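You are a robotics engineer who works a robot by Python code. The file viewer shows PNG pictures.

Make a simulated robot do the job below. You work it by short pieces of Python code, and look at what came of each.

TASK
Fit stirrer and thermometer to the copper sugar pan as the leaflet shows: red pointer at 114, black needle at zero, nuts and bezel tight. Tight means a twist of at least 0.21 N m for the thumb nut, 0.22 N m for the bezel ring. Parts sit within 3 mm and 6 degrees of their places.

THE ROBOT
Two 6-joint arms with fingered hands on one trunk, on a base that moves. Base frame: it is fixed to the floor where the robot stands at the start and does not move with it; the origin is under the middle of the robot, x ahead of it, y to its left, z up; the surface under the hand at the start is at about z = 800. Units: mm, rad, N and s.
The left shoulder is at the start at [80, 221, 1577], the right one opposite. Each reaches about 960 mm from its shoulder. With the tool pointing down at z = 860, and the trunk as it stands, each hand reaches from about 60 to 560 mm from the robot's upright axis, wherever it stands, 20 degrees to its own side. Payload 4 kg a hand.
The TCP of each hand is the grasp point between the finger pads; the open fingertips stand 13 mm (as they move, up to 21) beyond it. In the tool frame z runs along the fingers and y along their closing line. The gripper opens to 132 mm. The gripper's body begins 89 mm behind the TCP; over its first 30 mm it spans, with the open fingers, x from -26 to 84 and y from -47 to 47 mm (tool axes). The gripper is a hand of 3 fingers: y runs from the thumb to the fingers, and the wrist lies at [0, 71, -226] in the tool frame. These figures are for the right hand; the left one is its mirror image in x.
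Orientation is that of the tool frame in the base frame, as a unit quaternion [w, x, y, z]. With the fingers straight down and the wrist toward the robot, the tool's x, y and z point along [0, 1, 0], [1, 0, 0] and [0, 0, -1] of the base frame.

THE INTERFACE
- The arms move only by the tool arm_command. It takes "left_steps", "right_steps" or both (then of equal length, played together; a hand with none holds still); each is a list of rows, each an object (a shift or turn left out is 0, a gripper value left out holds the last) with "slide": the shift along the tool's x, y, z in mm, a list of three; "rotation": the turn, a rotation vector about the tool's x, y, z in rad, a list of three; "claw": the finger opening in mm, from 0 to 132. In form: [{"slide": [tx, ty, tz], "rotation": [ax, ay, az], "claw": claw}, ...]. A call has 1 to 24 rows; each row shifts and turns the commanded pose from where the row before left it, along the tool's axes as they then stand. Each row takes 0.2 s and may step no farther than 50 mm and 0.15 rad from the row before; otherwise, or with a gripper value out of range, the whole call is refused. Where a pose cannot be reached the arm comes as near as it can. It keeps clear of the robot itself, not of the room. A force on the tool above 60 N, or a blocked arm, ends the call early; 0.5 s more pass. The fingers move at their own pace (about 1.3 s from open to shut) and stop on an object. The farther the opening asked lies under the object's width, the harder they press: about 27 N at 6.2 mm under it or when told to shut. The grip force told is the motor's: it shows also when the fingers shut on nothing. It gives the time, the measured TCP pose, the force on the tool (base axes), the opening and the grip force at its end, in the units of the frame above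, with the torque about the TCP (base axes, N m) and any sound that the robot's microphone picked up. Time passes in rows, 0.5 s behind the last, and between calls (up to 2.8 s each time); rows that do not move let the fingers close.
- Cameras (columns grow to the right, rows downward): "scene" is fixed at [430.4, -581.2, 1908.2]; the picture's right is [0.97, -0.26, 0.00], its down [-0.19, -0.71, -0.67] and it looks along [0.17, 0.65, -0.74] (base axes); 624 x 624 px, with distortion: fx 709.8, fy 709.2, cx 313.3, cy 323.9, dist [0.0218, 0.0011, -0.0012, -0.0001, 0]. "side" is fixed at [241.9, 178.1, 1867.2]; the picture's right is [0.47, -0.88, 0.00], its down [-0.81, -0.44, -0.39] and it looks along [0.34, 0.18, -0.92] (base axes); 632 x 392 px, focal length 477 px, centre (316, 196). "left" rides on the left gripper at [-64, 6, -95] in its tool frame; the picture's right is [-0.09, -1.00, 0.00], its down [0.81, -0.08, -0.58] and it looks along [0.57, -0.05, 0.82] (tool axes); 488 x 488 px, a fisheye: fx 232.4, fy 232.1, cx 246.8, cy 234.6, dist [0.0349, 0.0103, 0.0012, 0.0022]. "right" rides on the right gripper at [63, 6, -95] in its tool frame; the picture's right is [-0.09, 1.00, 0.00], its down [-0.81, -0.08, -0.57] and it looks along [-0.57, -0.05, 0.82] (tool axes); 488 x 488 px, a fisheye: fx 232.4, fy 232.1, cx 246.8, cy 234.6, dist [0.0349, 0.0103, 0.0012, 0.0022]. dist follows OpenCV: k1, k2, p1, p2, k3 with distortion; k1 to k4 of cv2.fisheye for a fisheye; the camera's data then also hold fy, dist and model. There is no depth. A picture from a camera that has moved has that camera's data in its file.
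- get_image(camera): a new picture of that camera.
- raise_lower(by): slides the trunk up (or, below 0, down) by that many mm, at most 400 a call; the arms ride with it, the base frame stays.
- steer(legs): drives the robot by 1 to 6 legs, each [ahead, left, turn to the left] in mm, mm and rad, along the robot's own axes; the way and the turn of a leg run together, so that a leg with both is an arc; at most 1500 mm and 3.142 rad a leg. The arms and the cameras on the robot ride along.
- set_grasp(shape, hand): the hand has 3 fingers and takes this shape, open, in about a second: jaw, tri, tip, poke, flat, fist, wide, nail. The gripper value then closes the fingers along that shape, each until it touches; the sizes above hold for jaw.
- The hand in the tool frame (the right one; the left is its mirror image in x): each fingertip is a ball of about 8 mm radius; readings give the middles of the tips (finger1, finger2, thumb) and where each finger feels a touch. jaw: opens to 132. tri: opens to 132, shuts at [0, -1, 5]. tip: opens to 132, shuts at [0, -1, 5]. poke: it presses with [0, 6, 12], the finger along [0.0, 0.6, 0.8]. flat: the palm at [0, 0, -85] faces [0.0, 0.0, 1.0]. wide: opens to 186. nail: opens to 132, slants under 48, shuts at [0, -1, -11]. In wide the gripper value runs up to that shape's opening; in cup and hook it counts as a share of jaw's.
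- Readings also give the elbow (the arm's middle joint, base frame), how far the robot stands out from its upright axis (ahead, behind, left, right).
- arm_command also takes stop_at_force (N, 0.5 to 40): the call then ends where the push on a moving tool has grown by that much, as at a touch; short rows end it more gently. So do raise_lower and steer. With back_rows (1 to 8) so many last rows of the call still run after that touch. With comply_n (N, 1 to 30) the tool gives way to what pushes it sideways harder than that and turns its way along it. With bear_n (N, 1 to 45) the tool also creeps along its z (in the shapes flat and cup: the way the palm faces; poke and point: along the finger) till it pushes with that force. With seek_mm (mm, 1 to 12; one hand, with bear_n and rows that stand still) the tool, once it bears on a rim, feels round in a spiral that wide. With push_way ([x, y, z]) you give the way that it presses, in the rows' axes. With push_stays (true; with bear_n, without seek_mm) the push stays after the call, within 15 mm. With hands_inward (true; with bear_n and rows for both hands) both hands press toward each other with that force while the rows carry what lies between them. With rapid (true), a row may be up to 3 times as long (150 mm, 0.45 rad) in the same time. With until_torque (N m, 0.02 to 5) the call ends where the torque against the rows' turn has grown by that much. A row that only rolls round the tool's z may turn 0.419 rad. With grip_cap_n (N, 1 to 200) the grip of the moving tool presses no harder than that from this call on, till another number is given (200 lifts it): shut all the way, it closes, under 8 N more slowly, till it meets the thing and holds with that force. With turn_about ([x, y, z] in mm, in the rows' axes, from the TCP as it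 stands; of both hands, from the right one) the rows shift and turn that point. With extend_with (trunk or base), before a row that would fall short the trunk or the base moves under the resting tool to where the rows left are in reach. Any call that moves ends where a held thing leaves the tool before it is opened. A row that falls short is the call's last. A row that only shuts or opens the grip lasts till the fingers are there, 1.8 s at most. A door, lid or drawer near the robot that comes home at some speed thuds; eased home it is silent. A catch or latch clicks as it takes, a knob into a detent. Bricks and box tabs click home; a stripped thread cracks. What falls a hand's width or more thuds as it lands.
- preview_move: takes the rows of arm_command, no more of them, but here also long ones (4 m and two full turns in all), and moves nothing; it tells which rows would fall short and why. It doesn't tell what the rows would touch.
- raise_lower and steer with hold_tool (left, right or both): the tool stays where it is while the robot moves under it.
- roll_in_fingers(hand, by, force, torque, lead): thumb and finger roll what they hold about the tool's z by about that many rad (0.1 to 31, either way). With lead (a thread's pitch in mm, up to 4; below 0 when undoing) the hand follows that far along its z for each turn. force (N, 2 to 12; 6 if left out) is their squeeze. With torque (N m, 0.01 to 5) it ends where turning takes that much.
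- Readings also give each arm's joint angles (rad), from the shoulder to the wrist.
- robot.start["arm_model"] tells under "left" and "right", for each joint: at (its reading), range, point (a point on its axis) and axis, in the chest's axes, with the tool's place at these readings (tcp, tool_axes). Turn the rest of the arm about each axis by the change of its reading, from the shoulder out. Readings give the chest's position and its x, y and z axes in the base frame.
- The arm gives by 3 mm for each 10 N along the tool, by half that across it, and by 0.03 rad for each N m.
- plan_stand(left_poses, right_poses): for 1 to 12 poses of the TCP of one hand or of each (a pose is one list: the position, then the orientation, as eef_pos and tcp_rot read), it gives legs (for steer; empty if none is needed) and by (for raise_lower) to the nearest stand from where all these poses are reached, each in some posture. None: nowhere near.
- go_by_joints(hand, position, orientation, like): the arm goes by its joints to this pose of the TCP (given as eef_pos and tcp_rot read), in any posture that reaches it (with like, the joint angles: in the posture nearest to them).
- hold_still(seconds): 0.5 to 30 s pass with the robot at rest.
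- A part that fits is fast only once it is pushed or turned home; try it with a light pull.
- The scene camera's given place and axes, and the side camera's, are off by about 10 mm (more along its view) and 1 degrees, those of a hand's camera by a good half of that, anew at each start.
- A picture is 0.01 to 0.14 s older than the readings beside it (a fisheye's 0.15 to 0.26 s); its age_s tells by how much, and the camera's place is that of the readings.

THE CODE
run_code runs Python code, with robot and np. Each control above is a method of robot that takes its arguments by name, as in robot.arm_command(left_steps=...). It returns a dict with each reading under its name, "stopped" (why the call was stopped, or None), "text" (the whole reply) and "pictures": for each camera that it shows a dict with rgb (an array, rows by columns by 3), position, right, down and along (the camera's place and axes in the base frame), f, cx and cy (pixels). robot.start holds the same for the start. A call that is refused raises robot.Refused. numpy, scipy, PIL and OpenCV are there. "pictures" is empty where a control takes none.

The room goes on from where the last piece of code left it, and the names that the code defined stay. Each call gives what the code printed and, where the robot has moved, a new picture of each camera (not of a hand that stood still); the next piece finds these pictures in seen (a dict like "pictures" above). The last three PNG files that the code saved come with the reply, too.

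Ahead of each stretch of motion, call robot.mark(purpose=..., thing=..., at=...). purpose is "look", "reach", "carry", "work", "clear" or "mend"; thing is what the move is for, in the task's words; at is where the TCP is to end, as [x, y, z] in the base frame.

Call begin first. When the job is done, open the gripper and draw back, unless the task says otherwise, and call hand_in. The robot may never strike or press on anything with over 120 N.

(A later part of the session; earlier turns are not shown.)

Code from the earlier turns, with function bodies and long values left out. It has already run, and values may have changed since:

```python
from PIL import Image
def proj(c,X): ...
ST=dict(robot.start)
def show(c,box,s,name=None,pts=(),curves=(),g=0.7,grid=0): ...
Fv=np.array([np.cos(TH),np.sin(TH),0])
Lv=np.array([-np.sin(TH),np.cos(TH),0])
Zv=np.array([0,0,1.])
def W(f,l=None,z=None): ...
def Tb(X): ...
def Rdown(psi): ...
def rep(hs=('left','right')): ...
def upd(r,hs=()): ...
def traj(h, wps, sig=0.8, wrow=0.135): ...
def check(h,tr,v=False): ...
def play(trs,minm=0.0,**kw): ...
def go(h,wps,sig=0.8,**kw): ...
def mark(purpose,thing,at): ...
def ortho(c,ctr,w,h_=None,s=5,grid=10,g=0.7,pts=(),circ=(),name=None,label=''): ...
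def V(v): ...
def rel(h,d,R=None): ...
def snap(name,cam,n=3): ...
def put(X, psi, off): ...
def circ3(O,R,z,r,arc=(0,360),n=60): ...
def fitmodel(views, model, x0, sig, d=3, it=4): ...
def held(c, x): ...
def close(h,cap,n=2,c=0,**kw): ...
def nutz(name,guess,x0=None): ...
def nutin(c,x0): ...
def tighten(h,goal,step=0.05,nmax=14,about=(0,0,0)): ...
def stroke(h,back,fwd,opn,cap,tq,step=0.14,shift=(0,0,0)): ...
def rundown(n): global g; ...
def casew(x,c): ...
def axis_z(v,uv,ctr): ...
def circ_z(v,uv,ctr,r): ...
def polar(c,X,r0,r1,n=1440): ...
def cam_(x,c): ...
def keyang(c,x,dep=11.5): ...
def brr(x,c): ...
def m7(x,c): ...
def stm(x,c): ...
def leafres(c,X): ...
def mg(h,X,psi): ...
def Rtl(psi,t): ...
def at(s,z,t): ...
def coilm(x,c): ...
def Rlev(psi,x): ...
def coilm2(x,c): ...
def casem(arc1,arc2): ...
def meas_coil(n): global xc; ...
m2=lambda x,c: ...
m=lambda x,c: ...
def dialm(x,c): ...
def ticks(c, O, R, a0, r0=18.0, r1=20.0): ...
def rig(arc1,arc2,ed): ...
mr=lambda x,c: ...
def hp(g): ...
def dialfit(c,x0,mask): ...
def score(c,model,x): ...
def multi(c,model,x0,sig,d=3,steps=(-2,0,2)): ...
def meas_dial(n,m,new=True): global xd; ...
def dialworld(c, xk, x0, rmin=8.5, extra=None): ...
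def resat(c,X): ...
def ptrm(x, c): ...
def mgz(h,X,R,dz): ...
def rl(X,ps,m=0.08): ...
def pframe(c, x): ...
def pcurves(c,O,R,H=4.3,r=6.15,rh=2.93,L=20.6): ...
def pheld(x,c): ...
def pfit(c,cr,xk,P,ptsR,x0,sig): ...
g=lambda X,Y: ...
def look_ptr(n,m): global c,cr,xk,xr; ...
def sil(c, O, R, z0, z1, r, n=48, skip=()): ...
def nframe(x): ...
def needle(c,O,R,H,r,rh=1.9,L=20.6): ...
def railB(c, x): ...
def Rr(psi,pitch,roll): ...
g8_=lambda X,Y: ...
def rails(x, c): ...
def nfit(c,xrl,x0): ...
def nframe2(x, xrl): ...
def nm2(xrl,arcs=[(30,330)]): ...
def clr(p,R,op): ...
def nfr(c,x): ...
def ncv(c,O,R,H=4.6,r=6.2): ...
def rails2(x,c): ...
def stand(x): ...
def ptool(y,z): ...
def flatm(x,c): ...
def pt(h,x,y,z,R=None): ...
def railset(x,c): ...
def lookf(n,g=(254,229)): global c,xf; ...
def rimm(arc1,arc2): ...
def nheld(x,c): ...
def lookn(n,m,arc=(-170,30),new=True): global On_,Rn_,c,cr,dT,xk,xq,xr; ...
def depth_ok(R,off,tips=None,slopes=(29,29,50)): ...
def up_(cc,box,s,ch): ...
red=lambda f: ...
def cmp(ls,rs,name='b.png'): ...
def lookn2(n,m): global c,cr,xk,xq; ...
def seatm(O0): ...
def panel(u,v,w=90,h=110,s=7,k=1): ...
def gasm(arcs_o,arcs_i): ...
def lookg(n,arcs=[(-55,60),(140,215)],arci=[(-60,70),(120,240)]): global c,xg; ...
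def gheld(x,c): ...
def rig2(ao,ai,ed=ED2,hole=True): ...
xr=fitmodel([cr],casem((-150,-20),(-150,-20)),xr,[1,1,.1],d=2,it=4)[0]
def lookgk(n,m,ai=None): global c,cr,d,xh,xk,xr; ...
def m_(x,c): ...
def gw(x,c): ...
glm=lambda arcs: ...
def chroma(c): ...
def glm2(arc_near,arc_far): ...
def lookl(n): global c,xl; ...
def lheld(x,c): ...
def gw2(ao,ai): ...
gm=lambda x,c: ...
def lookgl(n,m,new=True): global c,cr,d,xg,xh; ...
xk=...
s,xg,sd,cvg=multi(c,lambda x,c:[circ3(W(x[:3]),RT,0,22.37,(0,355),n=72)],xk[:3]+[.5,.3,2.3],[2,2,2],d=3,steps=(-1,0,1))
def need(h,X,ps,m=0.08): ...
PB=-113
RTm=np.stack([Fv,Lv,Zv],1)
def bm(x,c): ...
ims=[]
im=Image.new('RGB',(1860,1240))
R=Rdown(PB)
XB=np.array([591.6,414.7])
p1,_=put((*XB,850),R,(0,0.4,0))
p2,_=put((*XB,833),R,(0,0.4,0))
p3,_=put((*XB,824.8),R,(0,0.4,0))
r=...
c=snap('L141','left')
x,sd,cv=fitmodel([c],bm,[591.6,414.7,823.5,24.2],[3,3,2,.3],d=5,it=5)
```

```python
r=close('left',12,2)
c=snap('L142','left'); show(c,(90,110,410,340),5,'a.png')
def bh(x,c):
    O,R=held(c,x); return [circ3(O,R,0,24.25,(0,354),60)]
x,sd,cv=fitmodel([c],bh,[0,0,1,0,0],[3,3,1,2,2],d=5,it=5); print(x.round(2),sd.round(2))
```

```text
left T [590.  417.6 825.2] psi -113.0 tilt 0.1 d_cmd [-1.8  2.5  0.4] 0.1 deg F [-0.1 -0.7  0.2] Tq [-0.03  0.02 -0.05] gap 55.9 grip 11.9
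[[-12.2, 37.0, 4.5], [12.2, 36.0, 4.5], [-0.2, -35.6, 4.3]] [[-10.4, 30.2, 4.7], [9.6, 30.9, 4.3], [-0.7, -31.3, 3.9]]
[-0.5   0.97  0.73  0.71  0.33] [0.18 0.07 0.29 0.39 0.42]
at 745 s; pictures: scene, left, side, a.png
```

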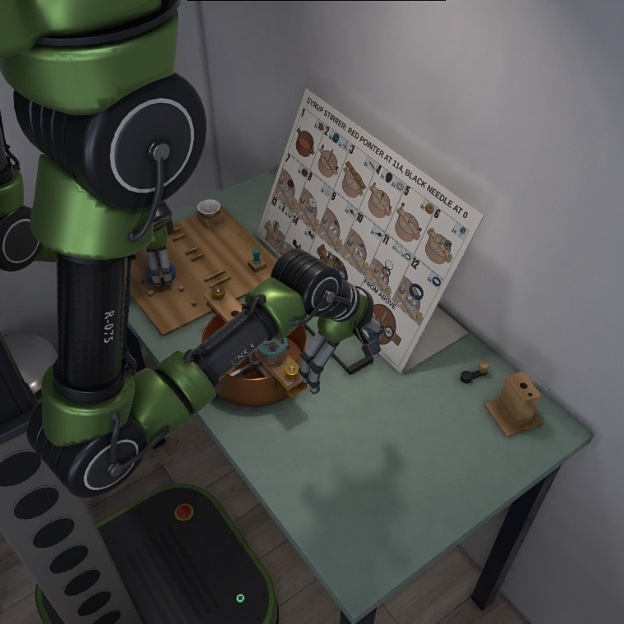

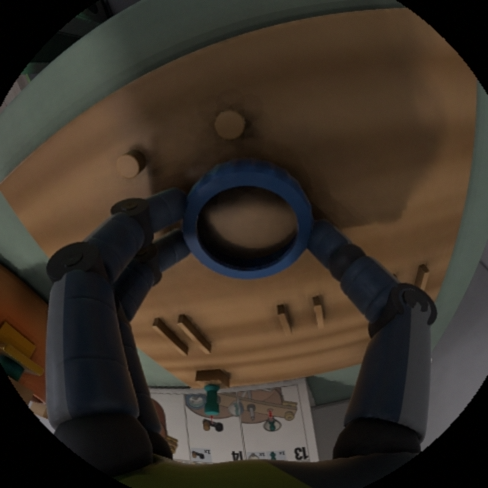

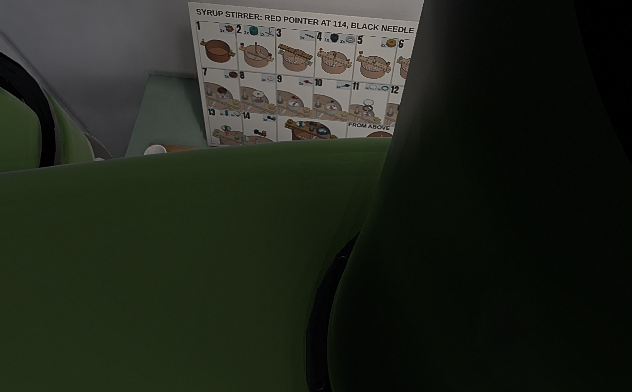

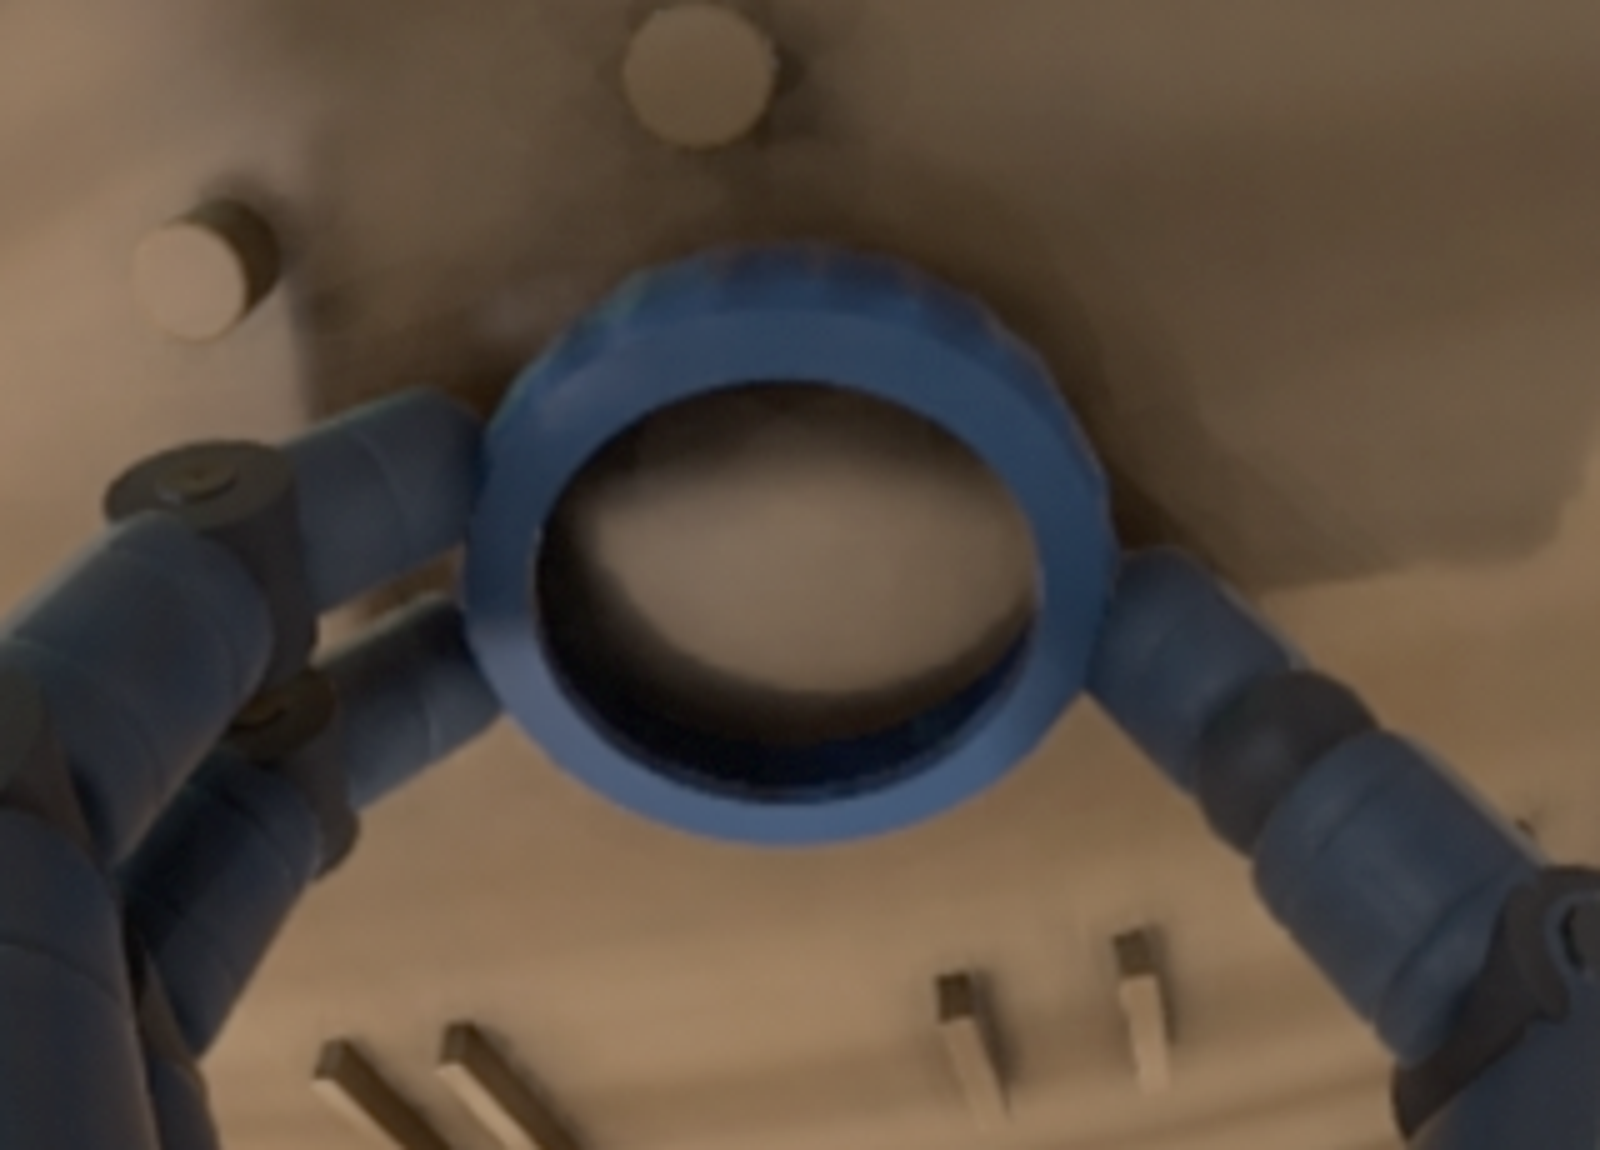

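```python
PC=-123; RC_=Rdown(PC); off=(-0.4,0.9,0)
pT,_=put((617.3,15.3,960),RC_,off)
mark('carry','bezel ring',pT-Zv*19)
r=go('left',[rel('left',(0,0,22))+(7,)],sig=0.6)
print(r.get('left_touch'))
if not r['stopped'] and ST['left_finger_gap']>52:
    wps=[(W((593,385,905)),Rdown(-114),26),(W((598,290,975)),Rdown(-117),30),(W((606,170,992)),Rdown(-120),30),(W((615,50,992)),Rdown(-122),24),(pT+Zv*28,RC_,12),(pT,RC_,8)]
    tr=traj('left',wps); print(len(tr),check('left',tr)); r=play({'left':tr})
c=snap('L143','left'); cr=snap('R69','right')
show(c,(90,90,410,380),5,'a.png')
u,v=proj(cr,W((617,17,940))[None])[0]; show(cr,(u-60,v-60,u+60,v+60),10,'b.png')
x,sd,cv=fitmodel([c],bh,[-0.5,1,0.7,0,0],[3,3,1,2,2],d=4,it=5); print(x.round(2),sd.round(2))
```

```text
left T [589.2 415.1 846.8] psi -113.0 tilt 0.1 d_cmd [-2.6  0.   0. ] 0.1 deg F [ 0.  -0.2  0.5] Tq [ 0.02  0.02 -0.01] gap 55.8 grip 12.0
[[-10.4, 31.2, 5.1], [9.9, 31.2, 4.8], [-0.5, -29.4, 4.4]]
24 0.1203797657374992
left T [619.3  15.5 960.5] psi -122.9 tilt 0.2 d_cmd [ 1.2 -0.3  0.5] 0.2 deg F [-0.1 -1.  -0.1] Tq [-0.02 -0.01  0.05] gap 55.6 grip 12.2
[-0.98  0.82  0.21  0.62  0.68] [0.18 0.07 0.31 0.41 0.43]
at 751 s; pictures: scene, left, side, a.png, b.png
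```

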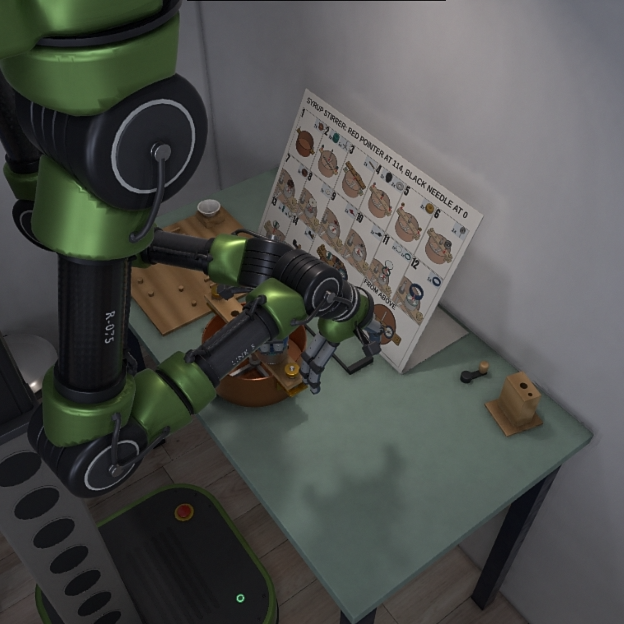

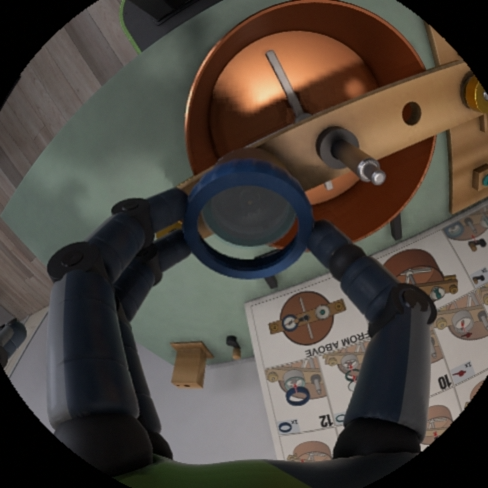

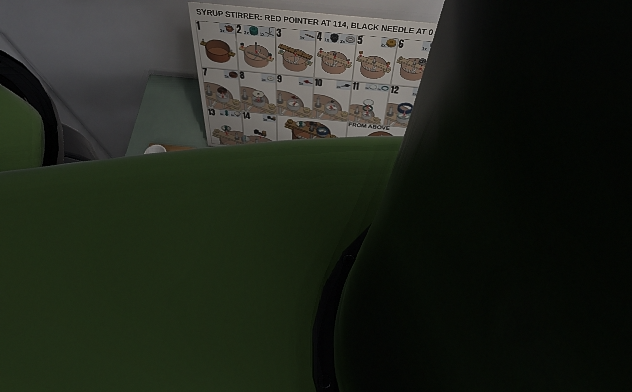

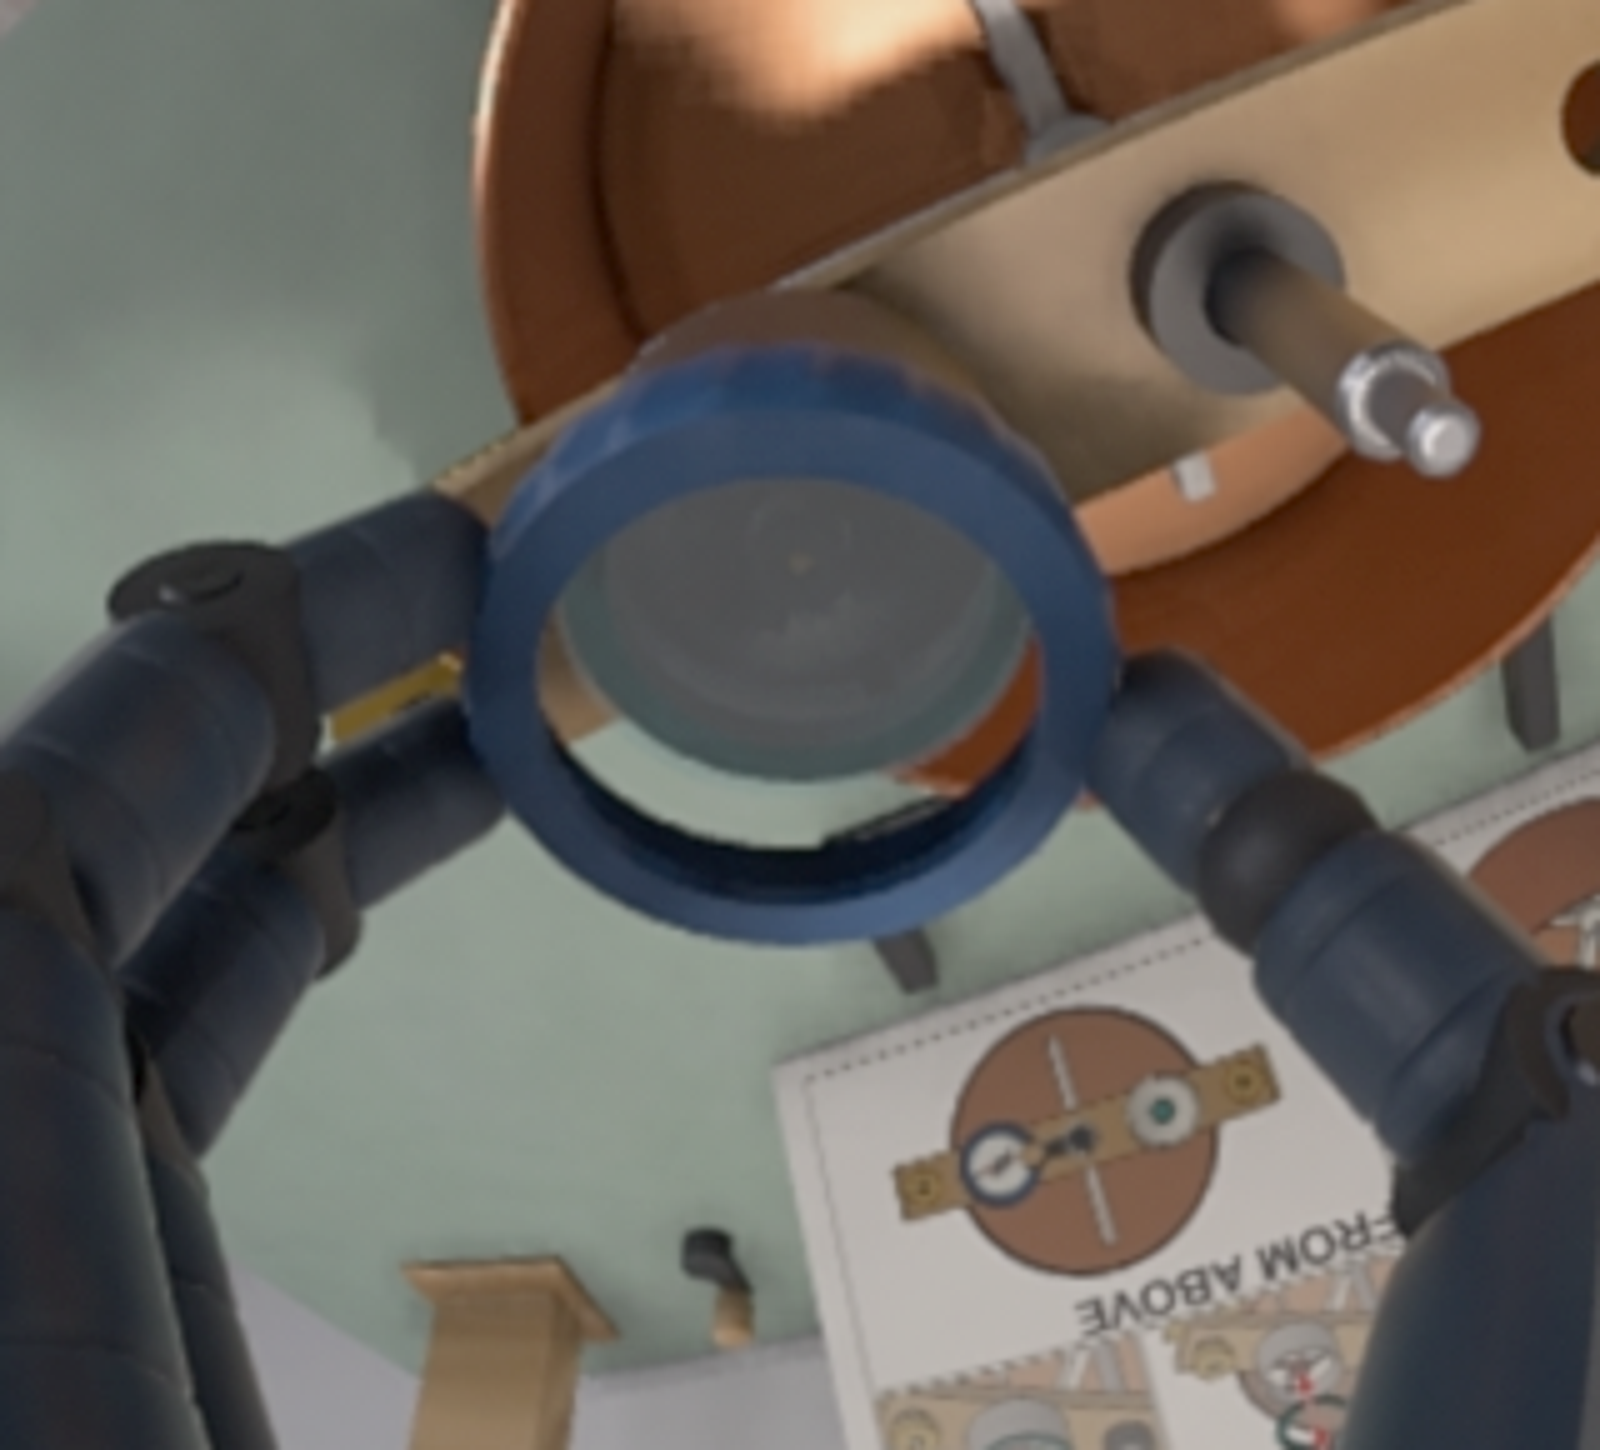

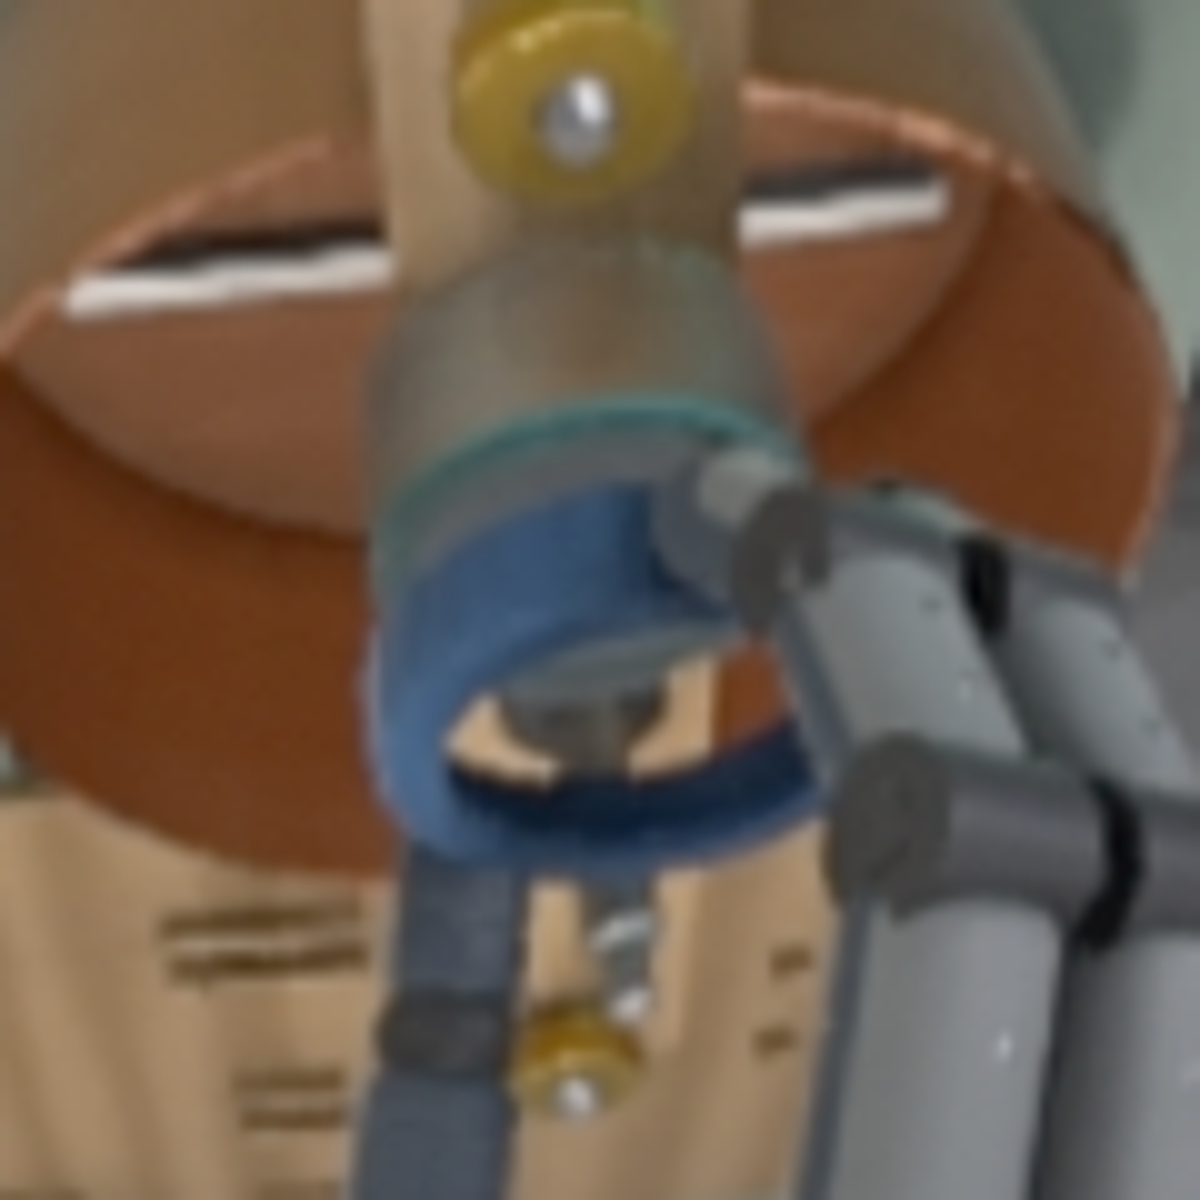

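```python
print(xg, xr, xk); 
def vdir(c,X): d=Tb(X-c['position']); return np.degrees(np.arctan2(d[1],d[0]))
def stackL(x,c):   # glass far edge, case foot near edge, arbor
    O=W(x[:3]); a=vdir(c,O)
    return [circ3(O,RTm,0,x[3],(a-62,a+62),120), circ3(O,RTm,905.3-936.8,28.1,(a+180-35,a+180+35),120)]
def bzL(x,c):
    O,R=held(c,x); return [circ3(O,R,0,24.25,(0,354),60)]
xb,sd,cvb=fitmodel([c],bzL,[-0.5,1,0.7,0,0],[3,3,.3,1,1],d=4,it=5); Ob,Rb=held(c,xb); print('bezel',xb.round(2),Tb(Ob).round(2))
for z in (935.8,936.8,937.8):
    x,sd,cv=fitmodel([c],stackL,[617.3,15.3,z,28],[3,3,.01,.3],d=4,it=5); print(x.round(2),sd.round(2),'tool',((W(x[:3])-Ob)@c['tool'][1]).round(2))
x,sd,cv=fitmodel([c],stackL,[617.3,15.3,936.8,28],[3,3,1.5,.3],d=4,it=5); print(x.round(2),sd.round(2),'tool',((W(x[:3])-Ob)@c['tool'][1]).round(2))
ex=[proj(c,circ3(Ob,Rb,14.3,28.6,(-70,70),90)[0]),proj(c,circ3(Ob,Rb,14.3,31.9,(120,240),90)[0])]
show(c,(165,135,335,295),10,'a.png',curves=cv[0]+cvb[0]+ex,g=0.55)
```

```text
[617.19  15.03 937.28] [616.64  17.9  932.21] [616.62  15.27 934.01  -0.04 -62.4   -0.82  -8.    -0.7 ]
bezel [-0.9   0.74  0.39  0.41  0.9 ] [616.97  15.7  959.61]
[617.94  18.07 935.8   27.2 ] [0.12 0.12 0.01 0.12] tool [-0.48 -2.51 23.81]
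[617.51  18.27 936.8   27.01] [0.11 0.12 0.01 0.11] tool [-0.94 -2.45 22.81]
[616.22  18.8  937.8   27.29] [0.15 0.12 0.01 0.12] tool [-2.32 -2.19 21.81]
[618.65  17.42 933.27  27.96] [0.17 0.15 0.58 0.26] tool [ 0.47 -2.36 26.34]
at 751 s; pictures: a.png
```

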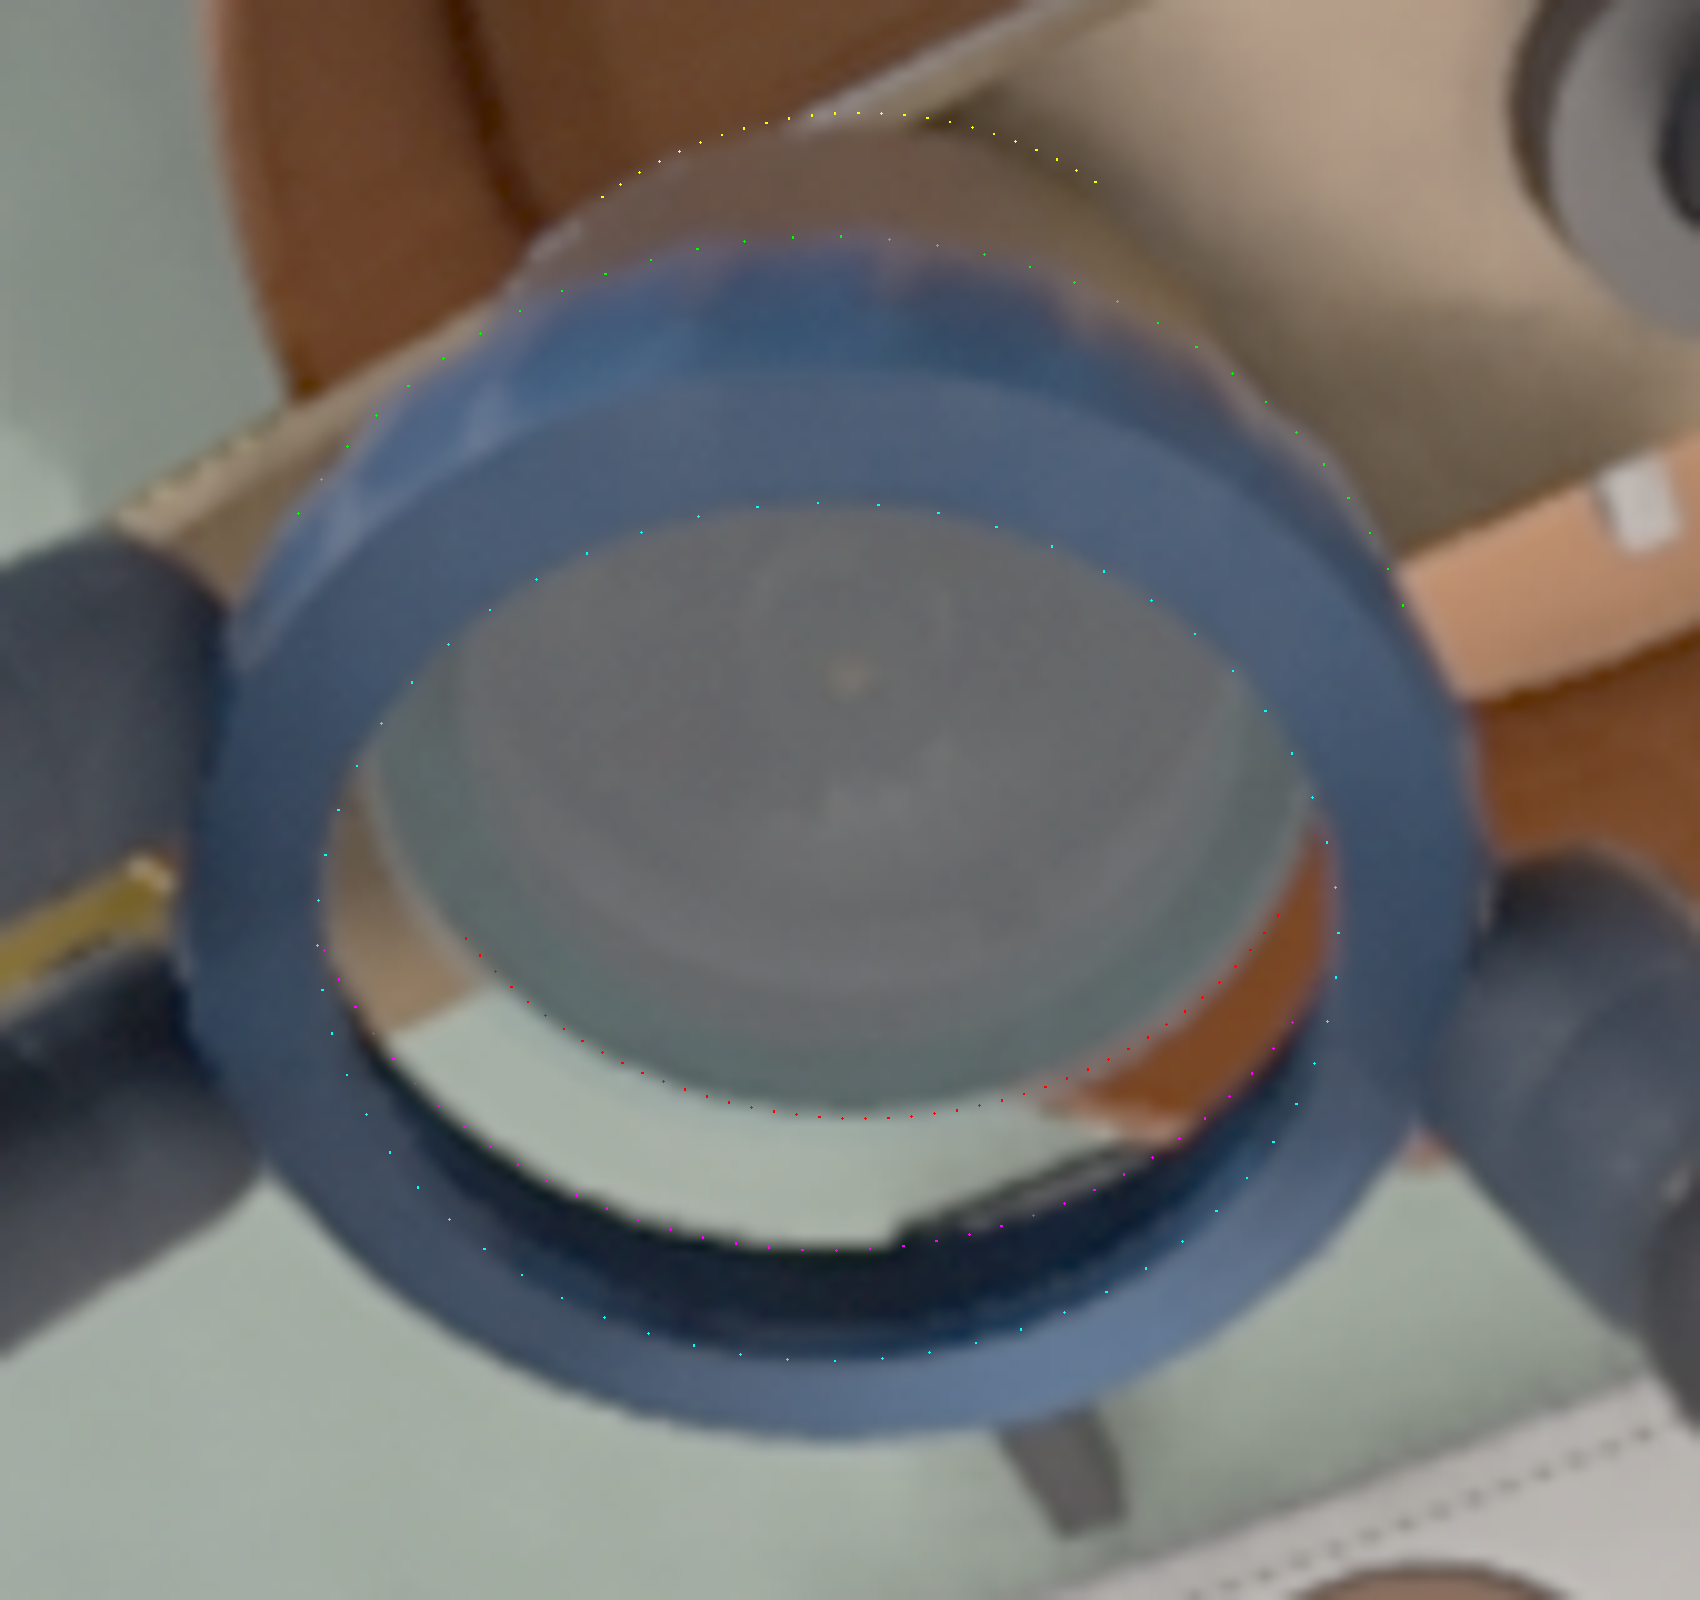

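```python
a=vdir(cr,W((617,17,940))); print(a)
def stackR(x,c):
    O=W(x[:3]); return [circ3(O,RTm,-2.3,28.0,(a+180-75,a+180+75),90)]
def bzR(x,c):
    O=W(x[:3]); return [circ3(O,RTm,0,24.25,(a-100,a+45),72),circ3(O,RTm,-14.3,31.9,(a+180-5,a+180+70),72),circ3(O,RTm,0,30.6,(a-80,a+50),72),circ3(O,RTm,0,24.25,(a+170,a+260),72)]
c0=V('R68')
xs,sd,cvs=fitmodel([cr],stackR,[616.7,17.3,934.5],[2,2,.01],d=2,it=4); print('stack',xs.round(2),sd.round(2))
xz,sd,cvz=fitmodel([cr],bzR,[616.7,15,959.6],[3,3,1],d=3,it=5); print('bezel',xz.round(2),sd.round(2))
u,v=proj(cr,W((617,17,942))[None])[0]
i1=show(cr,(u-35,v-40,u+35,v+35),13,curves=cvs[0]+cvz[0],g=0.6)
ref=[proj(c0,circ3(W((616.7,17.3,934.5)),RTm,z,r,(0,355),72)[0]) for z,r in((0,28),(-2.3,28))]
i2=show(c0,(u-35,v-40,u+35,v+35),13,curves=ref,g=0.6)
im=Image.new('RGB',(1820,975)); im.paste(i1,(0,0)); im.paste(i2,(910,0)); im.save('a.png')
```

```text
97.69523356110507
stack [618.45  18.07 934.5 ] [0.24 0.21 0.01]
bezel [614.54  18.55 960.24] [0.18 0.92 0.58]
at 751 s; pictures: a.png
```

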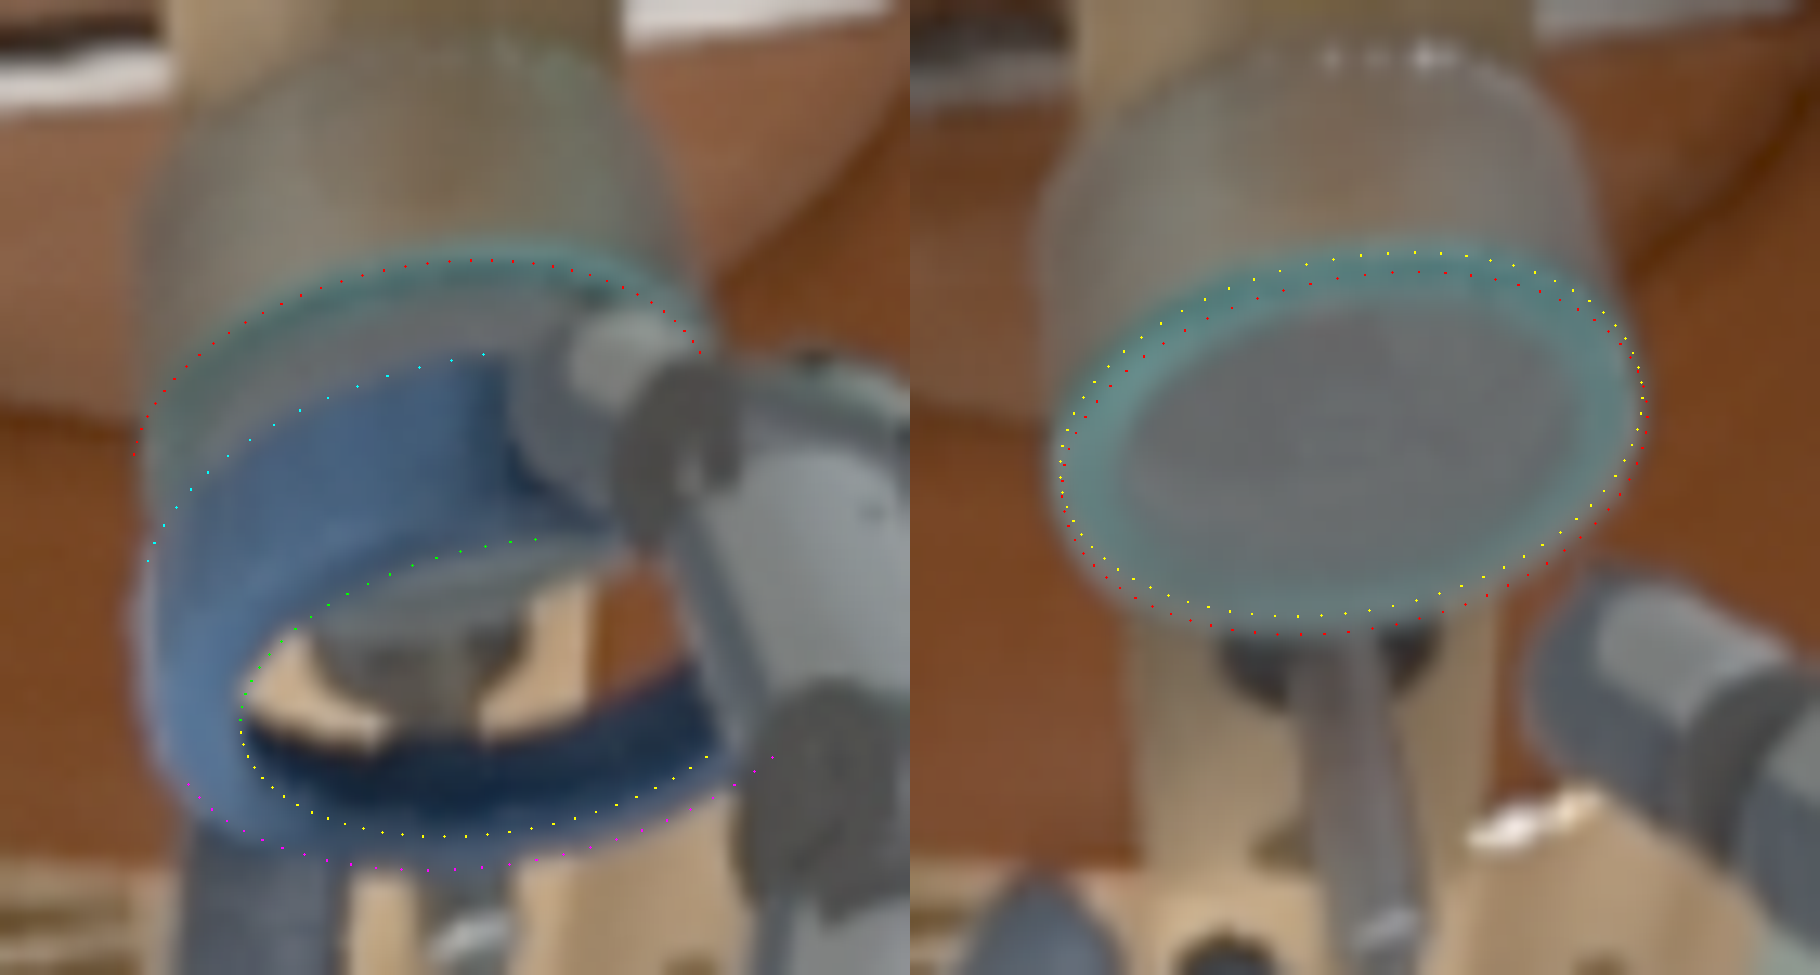

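```python
r=go('left',[rel('left',(1.8,1.7,-9.3))+(3.5,)],sig=0.5,stop_at_force=3)
c=snap('L144','left'); cr=snap('R70','right')
def stackL2(x,c):
    O=W(x[:3]); a=vdir(c,O); return [circ3(O,RTm,0,x[3],(a-55,a+55),120)]
def meas(c,cr,zs=933.5,name='a.png'):
    global xb
    xb,sd,cvb=fitmodel([c],bzL,xb,[3,3,.3,1,1],d=3,it=5); Ob,Rb=held(c,xb); print('bezel',xb.round(2),Tb(Ob).round(2))
    for z in (zs-1,zs+1,zs):
        x,sd,cv=fitmodel([c],stackL2,[618.6,17.4,z,28],[3,3,.01,.05],d=3,it=5); print(x.round(2),sd.round(2),'tool',((W(x[:3])-Ob)@c['tool'][1]).round(2))
    ex=[proj(c,circ3(Ob,Rb,14.3,28.6,(-70,70),90)[0])]
    i1=show(c,(170,140,330,290),6.5,curves=cv[0]+cvb[0]+ex,g=0.55)
    xz,sd,cvz=fitmodel([cr],bzR,[616.7,17.3,Tb(Ob)[2]+2.7],[3,.01,2],d=3,it=5); print('bezel R',xz.round(2),sd.round(2))
    u,v=proj(cr,W((617,17,940))[None])[0]
    ref=[proj(cr,circ3(W((616.9,17.3,934.5)),RTm,z,r,(0,355),72)[0]) for z,r in((-2.3,28),)]
    i2=show(cr,(u-35,v-40,u+35,v+35),13,curves=ref+cvz[0],g=0.6)
    im=Image.new('RGB',(1950,975)); im.paste(i1,(0,0)); im.paste(i2,(1040,0)); im.save(name)
meas(c,cr)
```

```text
left T [619.9  18.2 952.8] psi -122.9 tilt 0.2 d_cmd [-0.1  0.7  2.1] 0.2 deg F [ 0.4 -0.5  2.3] Tq [-0.02  0.04 -0.02] gap 55.6 grip 12.2
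bezel [-0.99  0.82  0.26  0.73  0.77] [618.65  17.39 950.44]
[618.87  16.22 932.5   27.99] [0.12 0.13 0.01 0.05] tool [ 0.82  0.86 17.94]
[621.29  16.16 934.5   28.01] [0.11 0.13 0.01 0.05] tool [ 2.88 -0.41 15.94]
[618.17  16.72 933.5   28.  ] [0.12 0.13 0.01 0.05] tool [-0.03  0.82 16.94]
bezel R [616.18  17.3  952.11] [0.17 0.01 0.15]
at 753 s; pictures: scene, left, side, a.png
```

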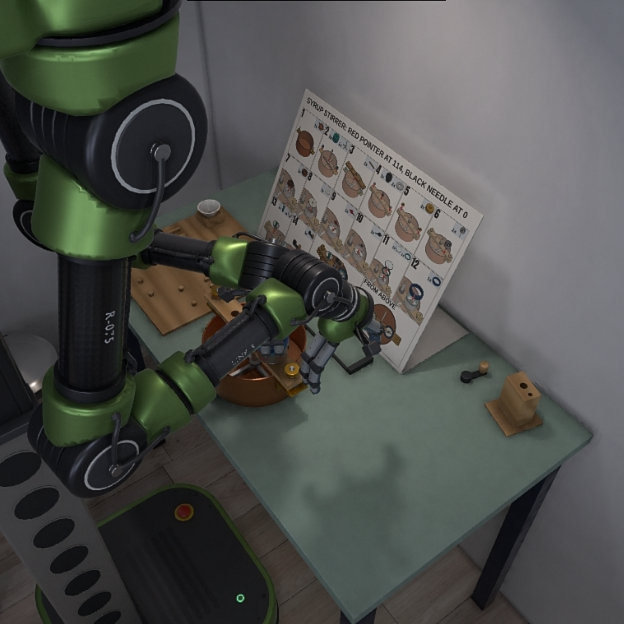

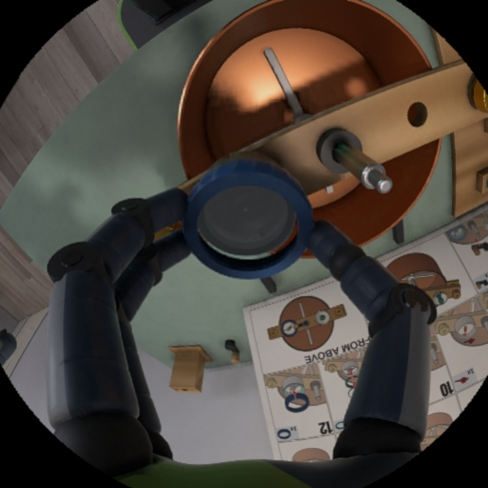

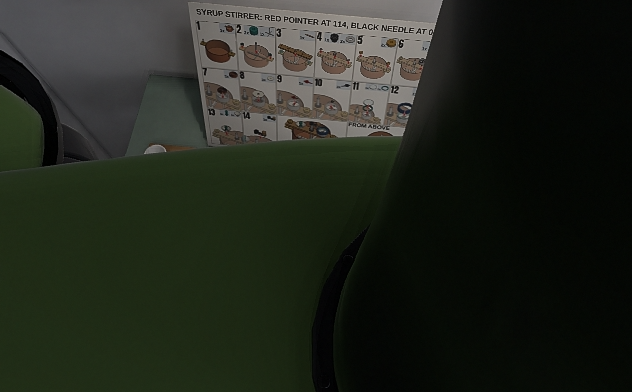

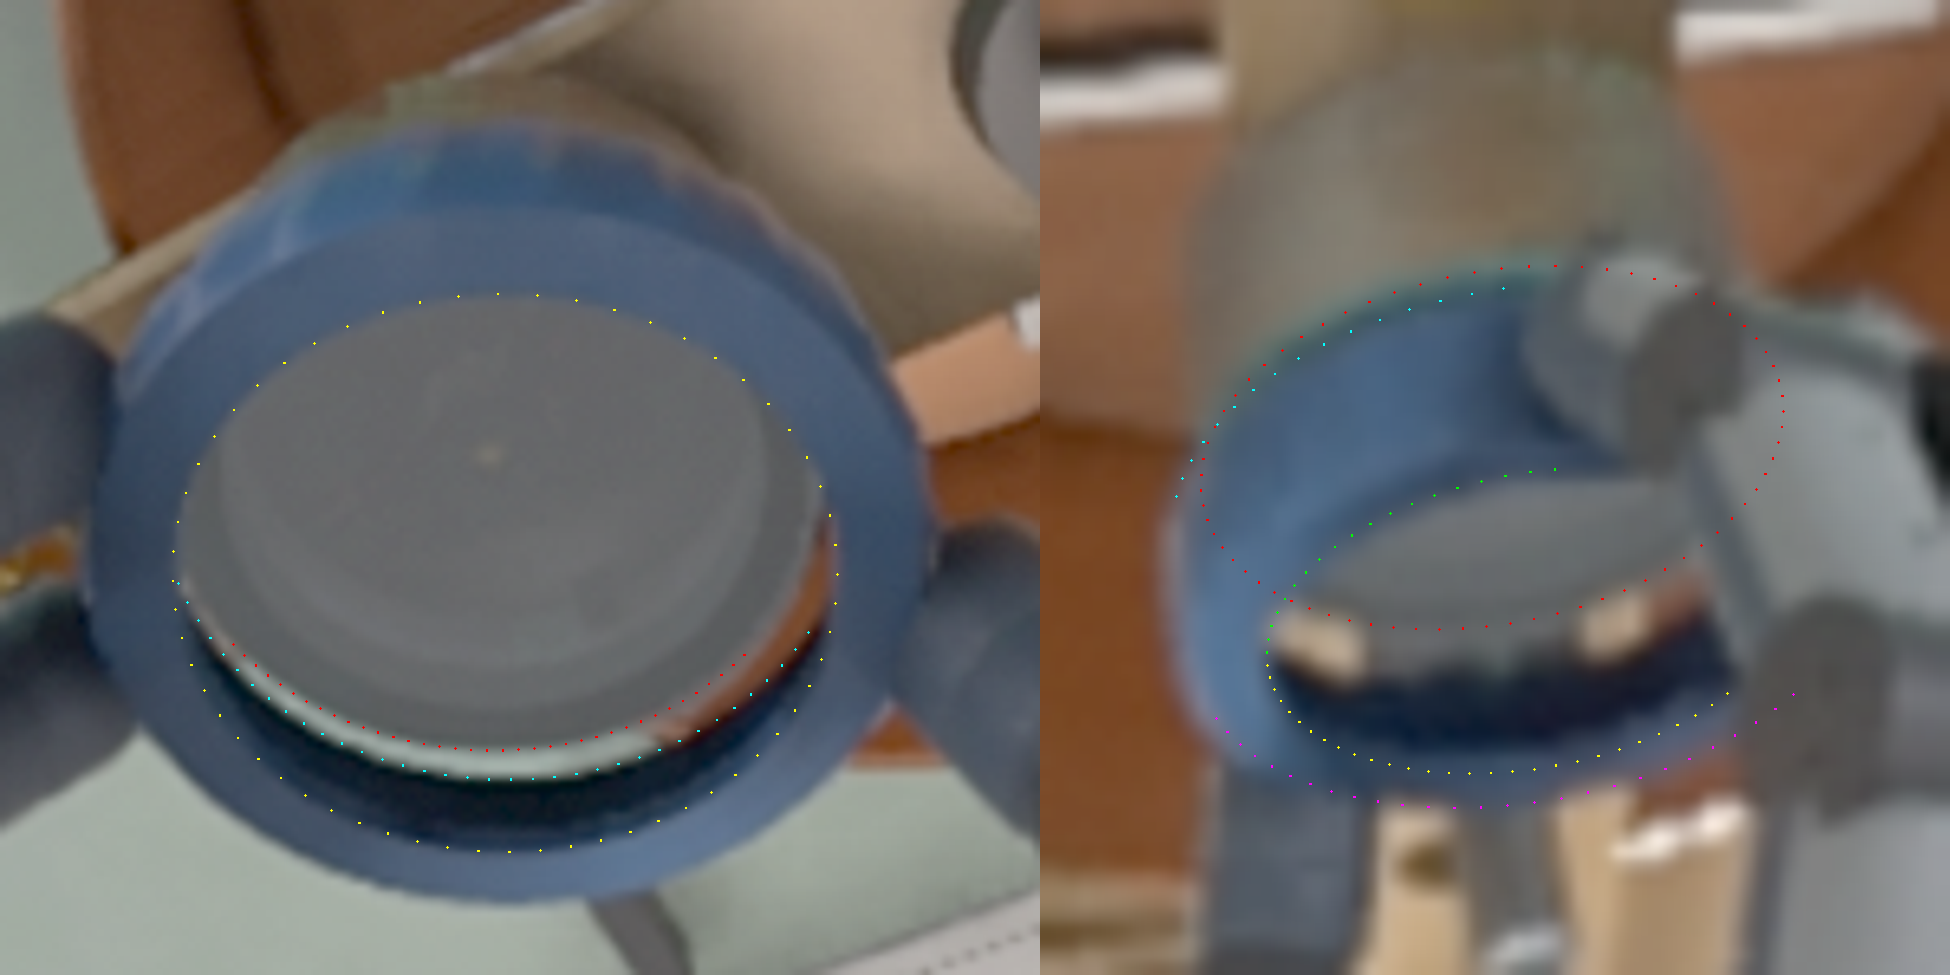

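```python
r=upd(robot.hold_still(seconds=1.0)); print(r['text'][:900]); rep(('left',))
c=snap('L145','left',5); cr=snap('R71','right',5)
show(c,(185,215,320,280),14,'a.png',g=0.5)
u,v=proj(cr,W((617,17,940))[None])[0]; show(cr,(u-35,v-40,u+35,v+35),14,'b.png',g=0.6)
```

```text
clock: 753.5
left_eef_pos: [568.6, 248.1, 951.9]
left_tcp_rot: [0.004, 0.995, -0.096, 0.001]
left_wrist_force: [-0.2, -0.2, 2.8]
left_mean force: [0.01, -0.11, 3.0]
left_wrist_torque: [-0.12, 0.01, -0.01]
left_finger_gap: 55.6
left_grip_force: 12.3
left_shape: jaw
left_fingertips: [[-12.2, 37.0, 4.5], [12.2, 36.0, 4.5], [-0.2, -35.6, 4.3]]
left_touch: [[-11.2, 31.0, 4.7], [9.3, 29.1, 5.5], [-1.3, -29.3, 4.4]]
left_joint angles: [-0.923, -0.012, 0.0, 1.604, -0.663, -1.812, -1.302]
left_elbow: [258.5, 359.6, 1211.4]
right_eef_pos: [657.9, 102.7, 1013.7]
right_tcp_rot: [-0.001, 0.818, -0.576, 0.001]
right_wrist_force: [-0.4, -0.1, 1.5]
right_mean force: [0.23, -0.13, 0.11]
right_wrist_torque: [-0.03, -0.01, 0.02]
right_finger_gap: 110.0
right_grip_force: 0.0
right_shape: jaw
right_fingertips: [[12.2, 63.1, 5.4], [-12.6, 63.0, 4.8], [0.4, -64.3, 4.7]]
right_joint angles: [-0.15, -0.421, 0.0,
left T [620.1  17.  951.9] psi -123.0 tilt 0.5 d_cmd [ 0.2 -0.5  1.2] 0.5 deg F [-0.3 -0.1  2.8] Tq [-0.11  0.05 -0.01] gap 55.6 grip 12.3
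at 754 s; pictures: scene, side, a.png, b.png
```

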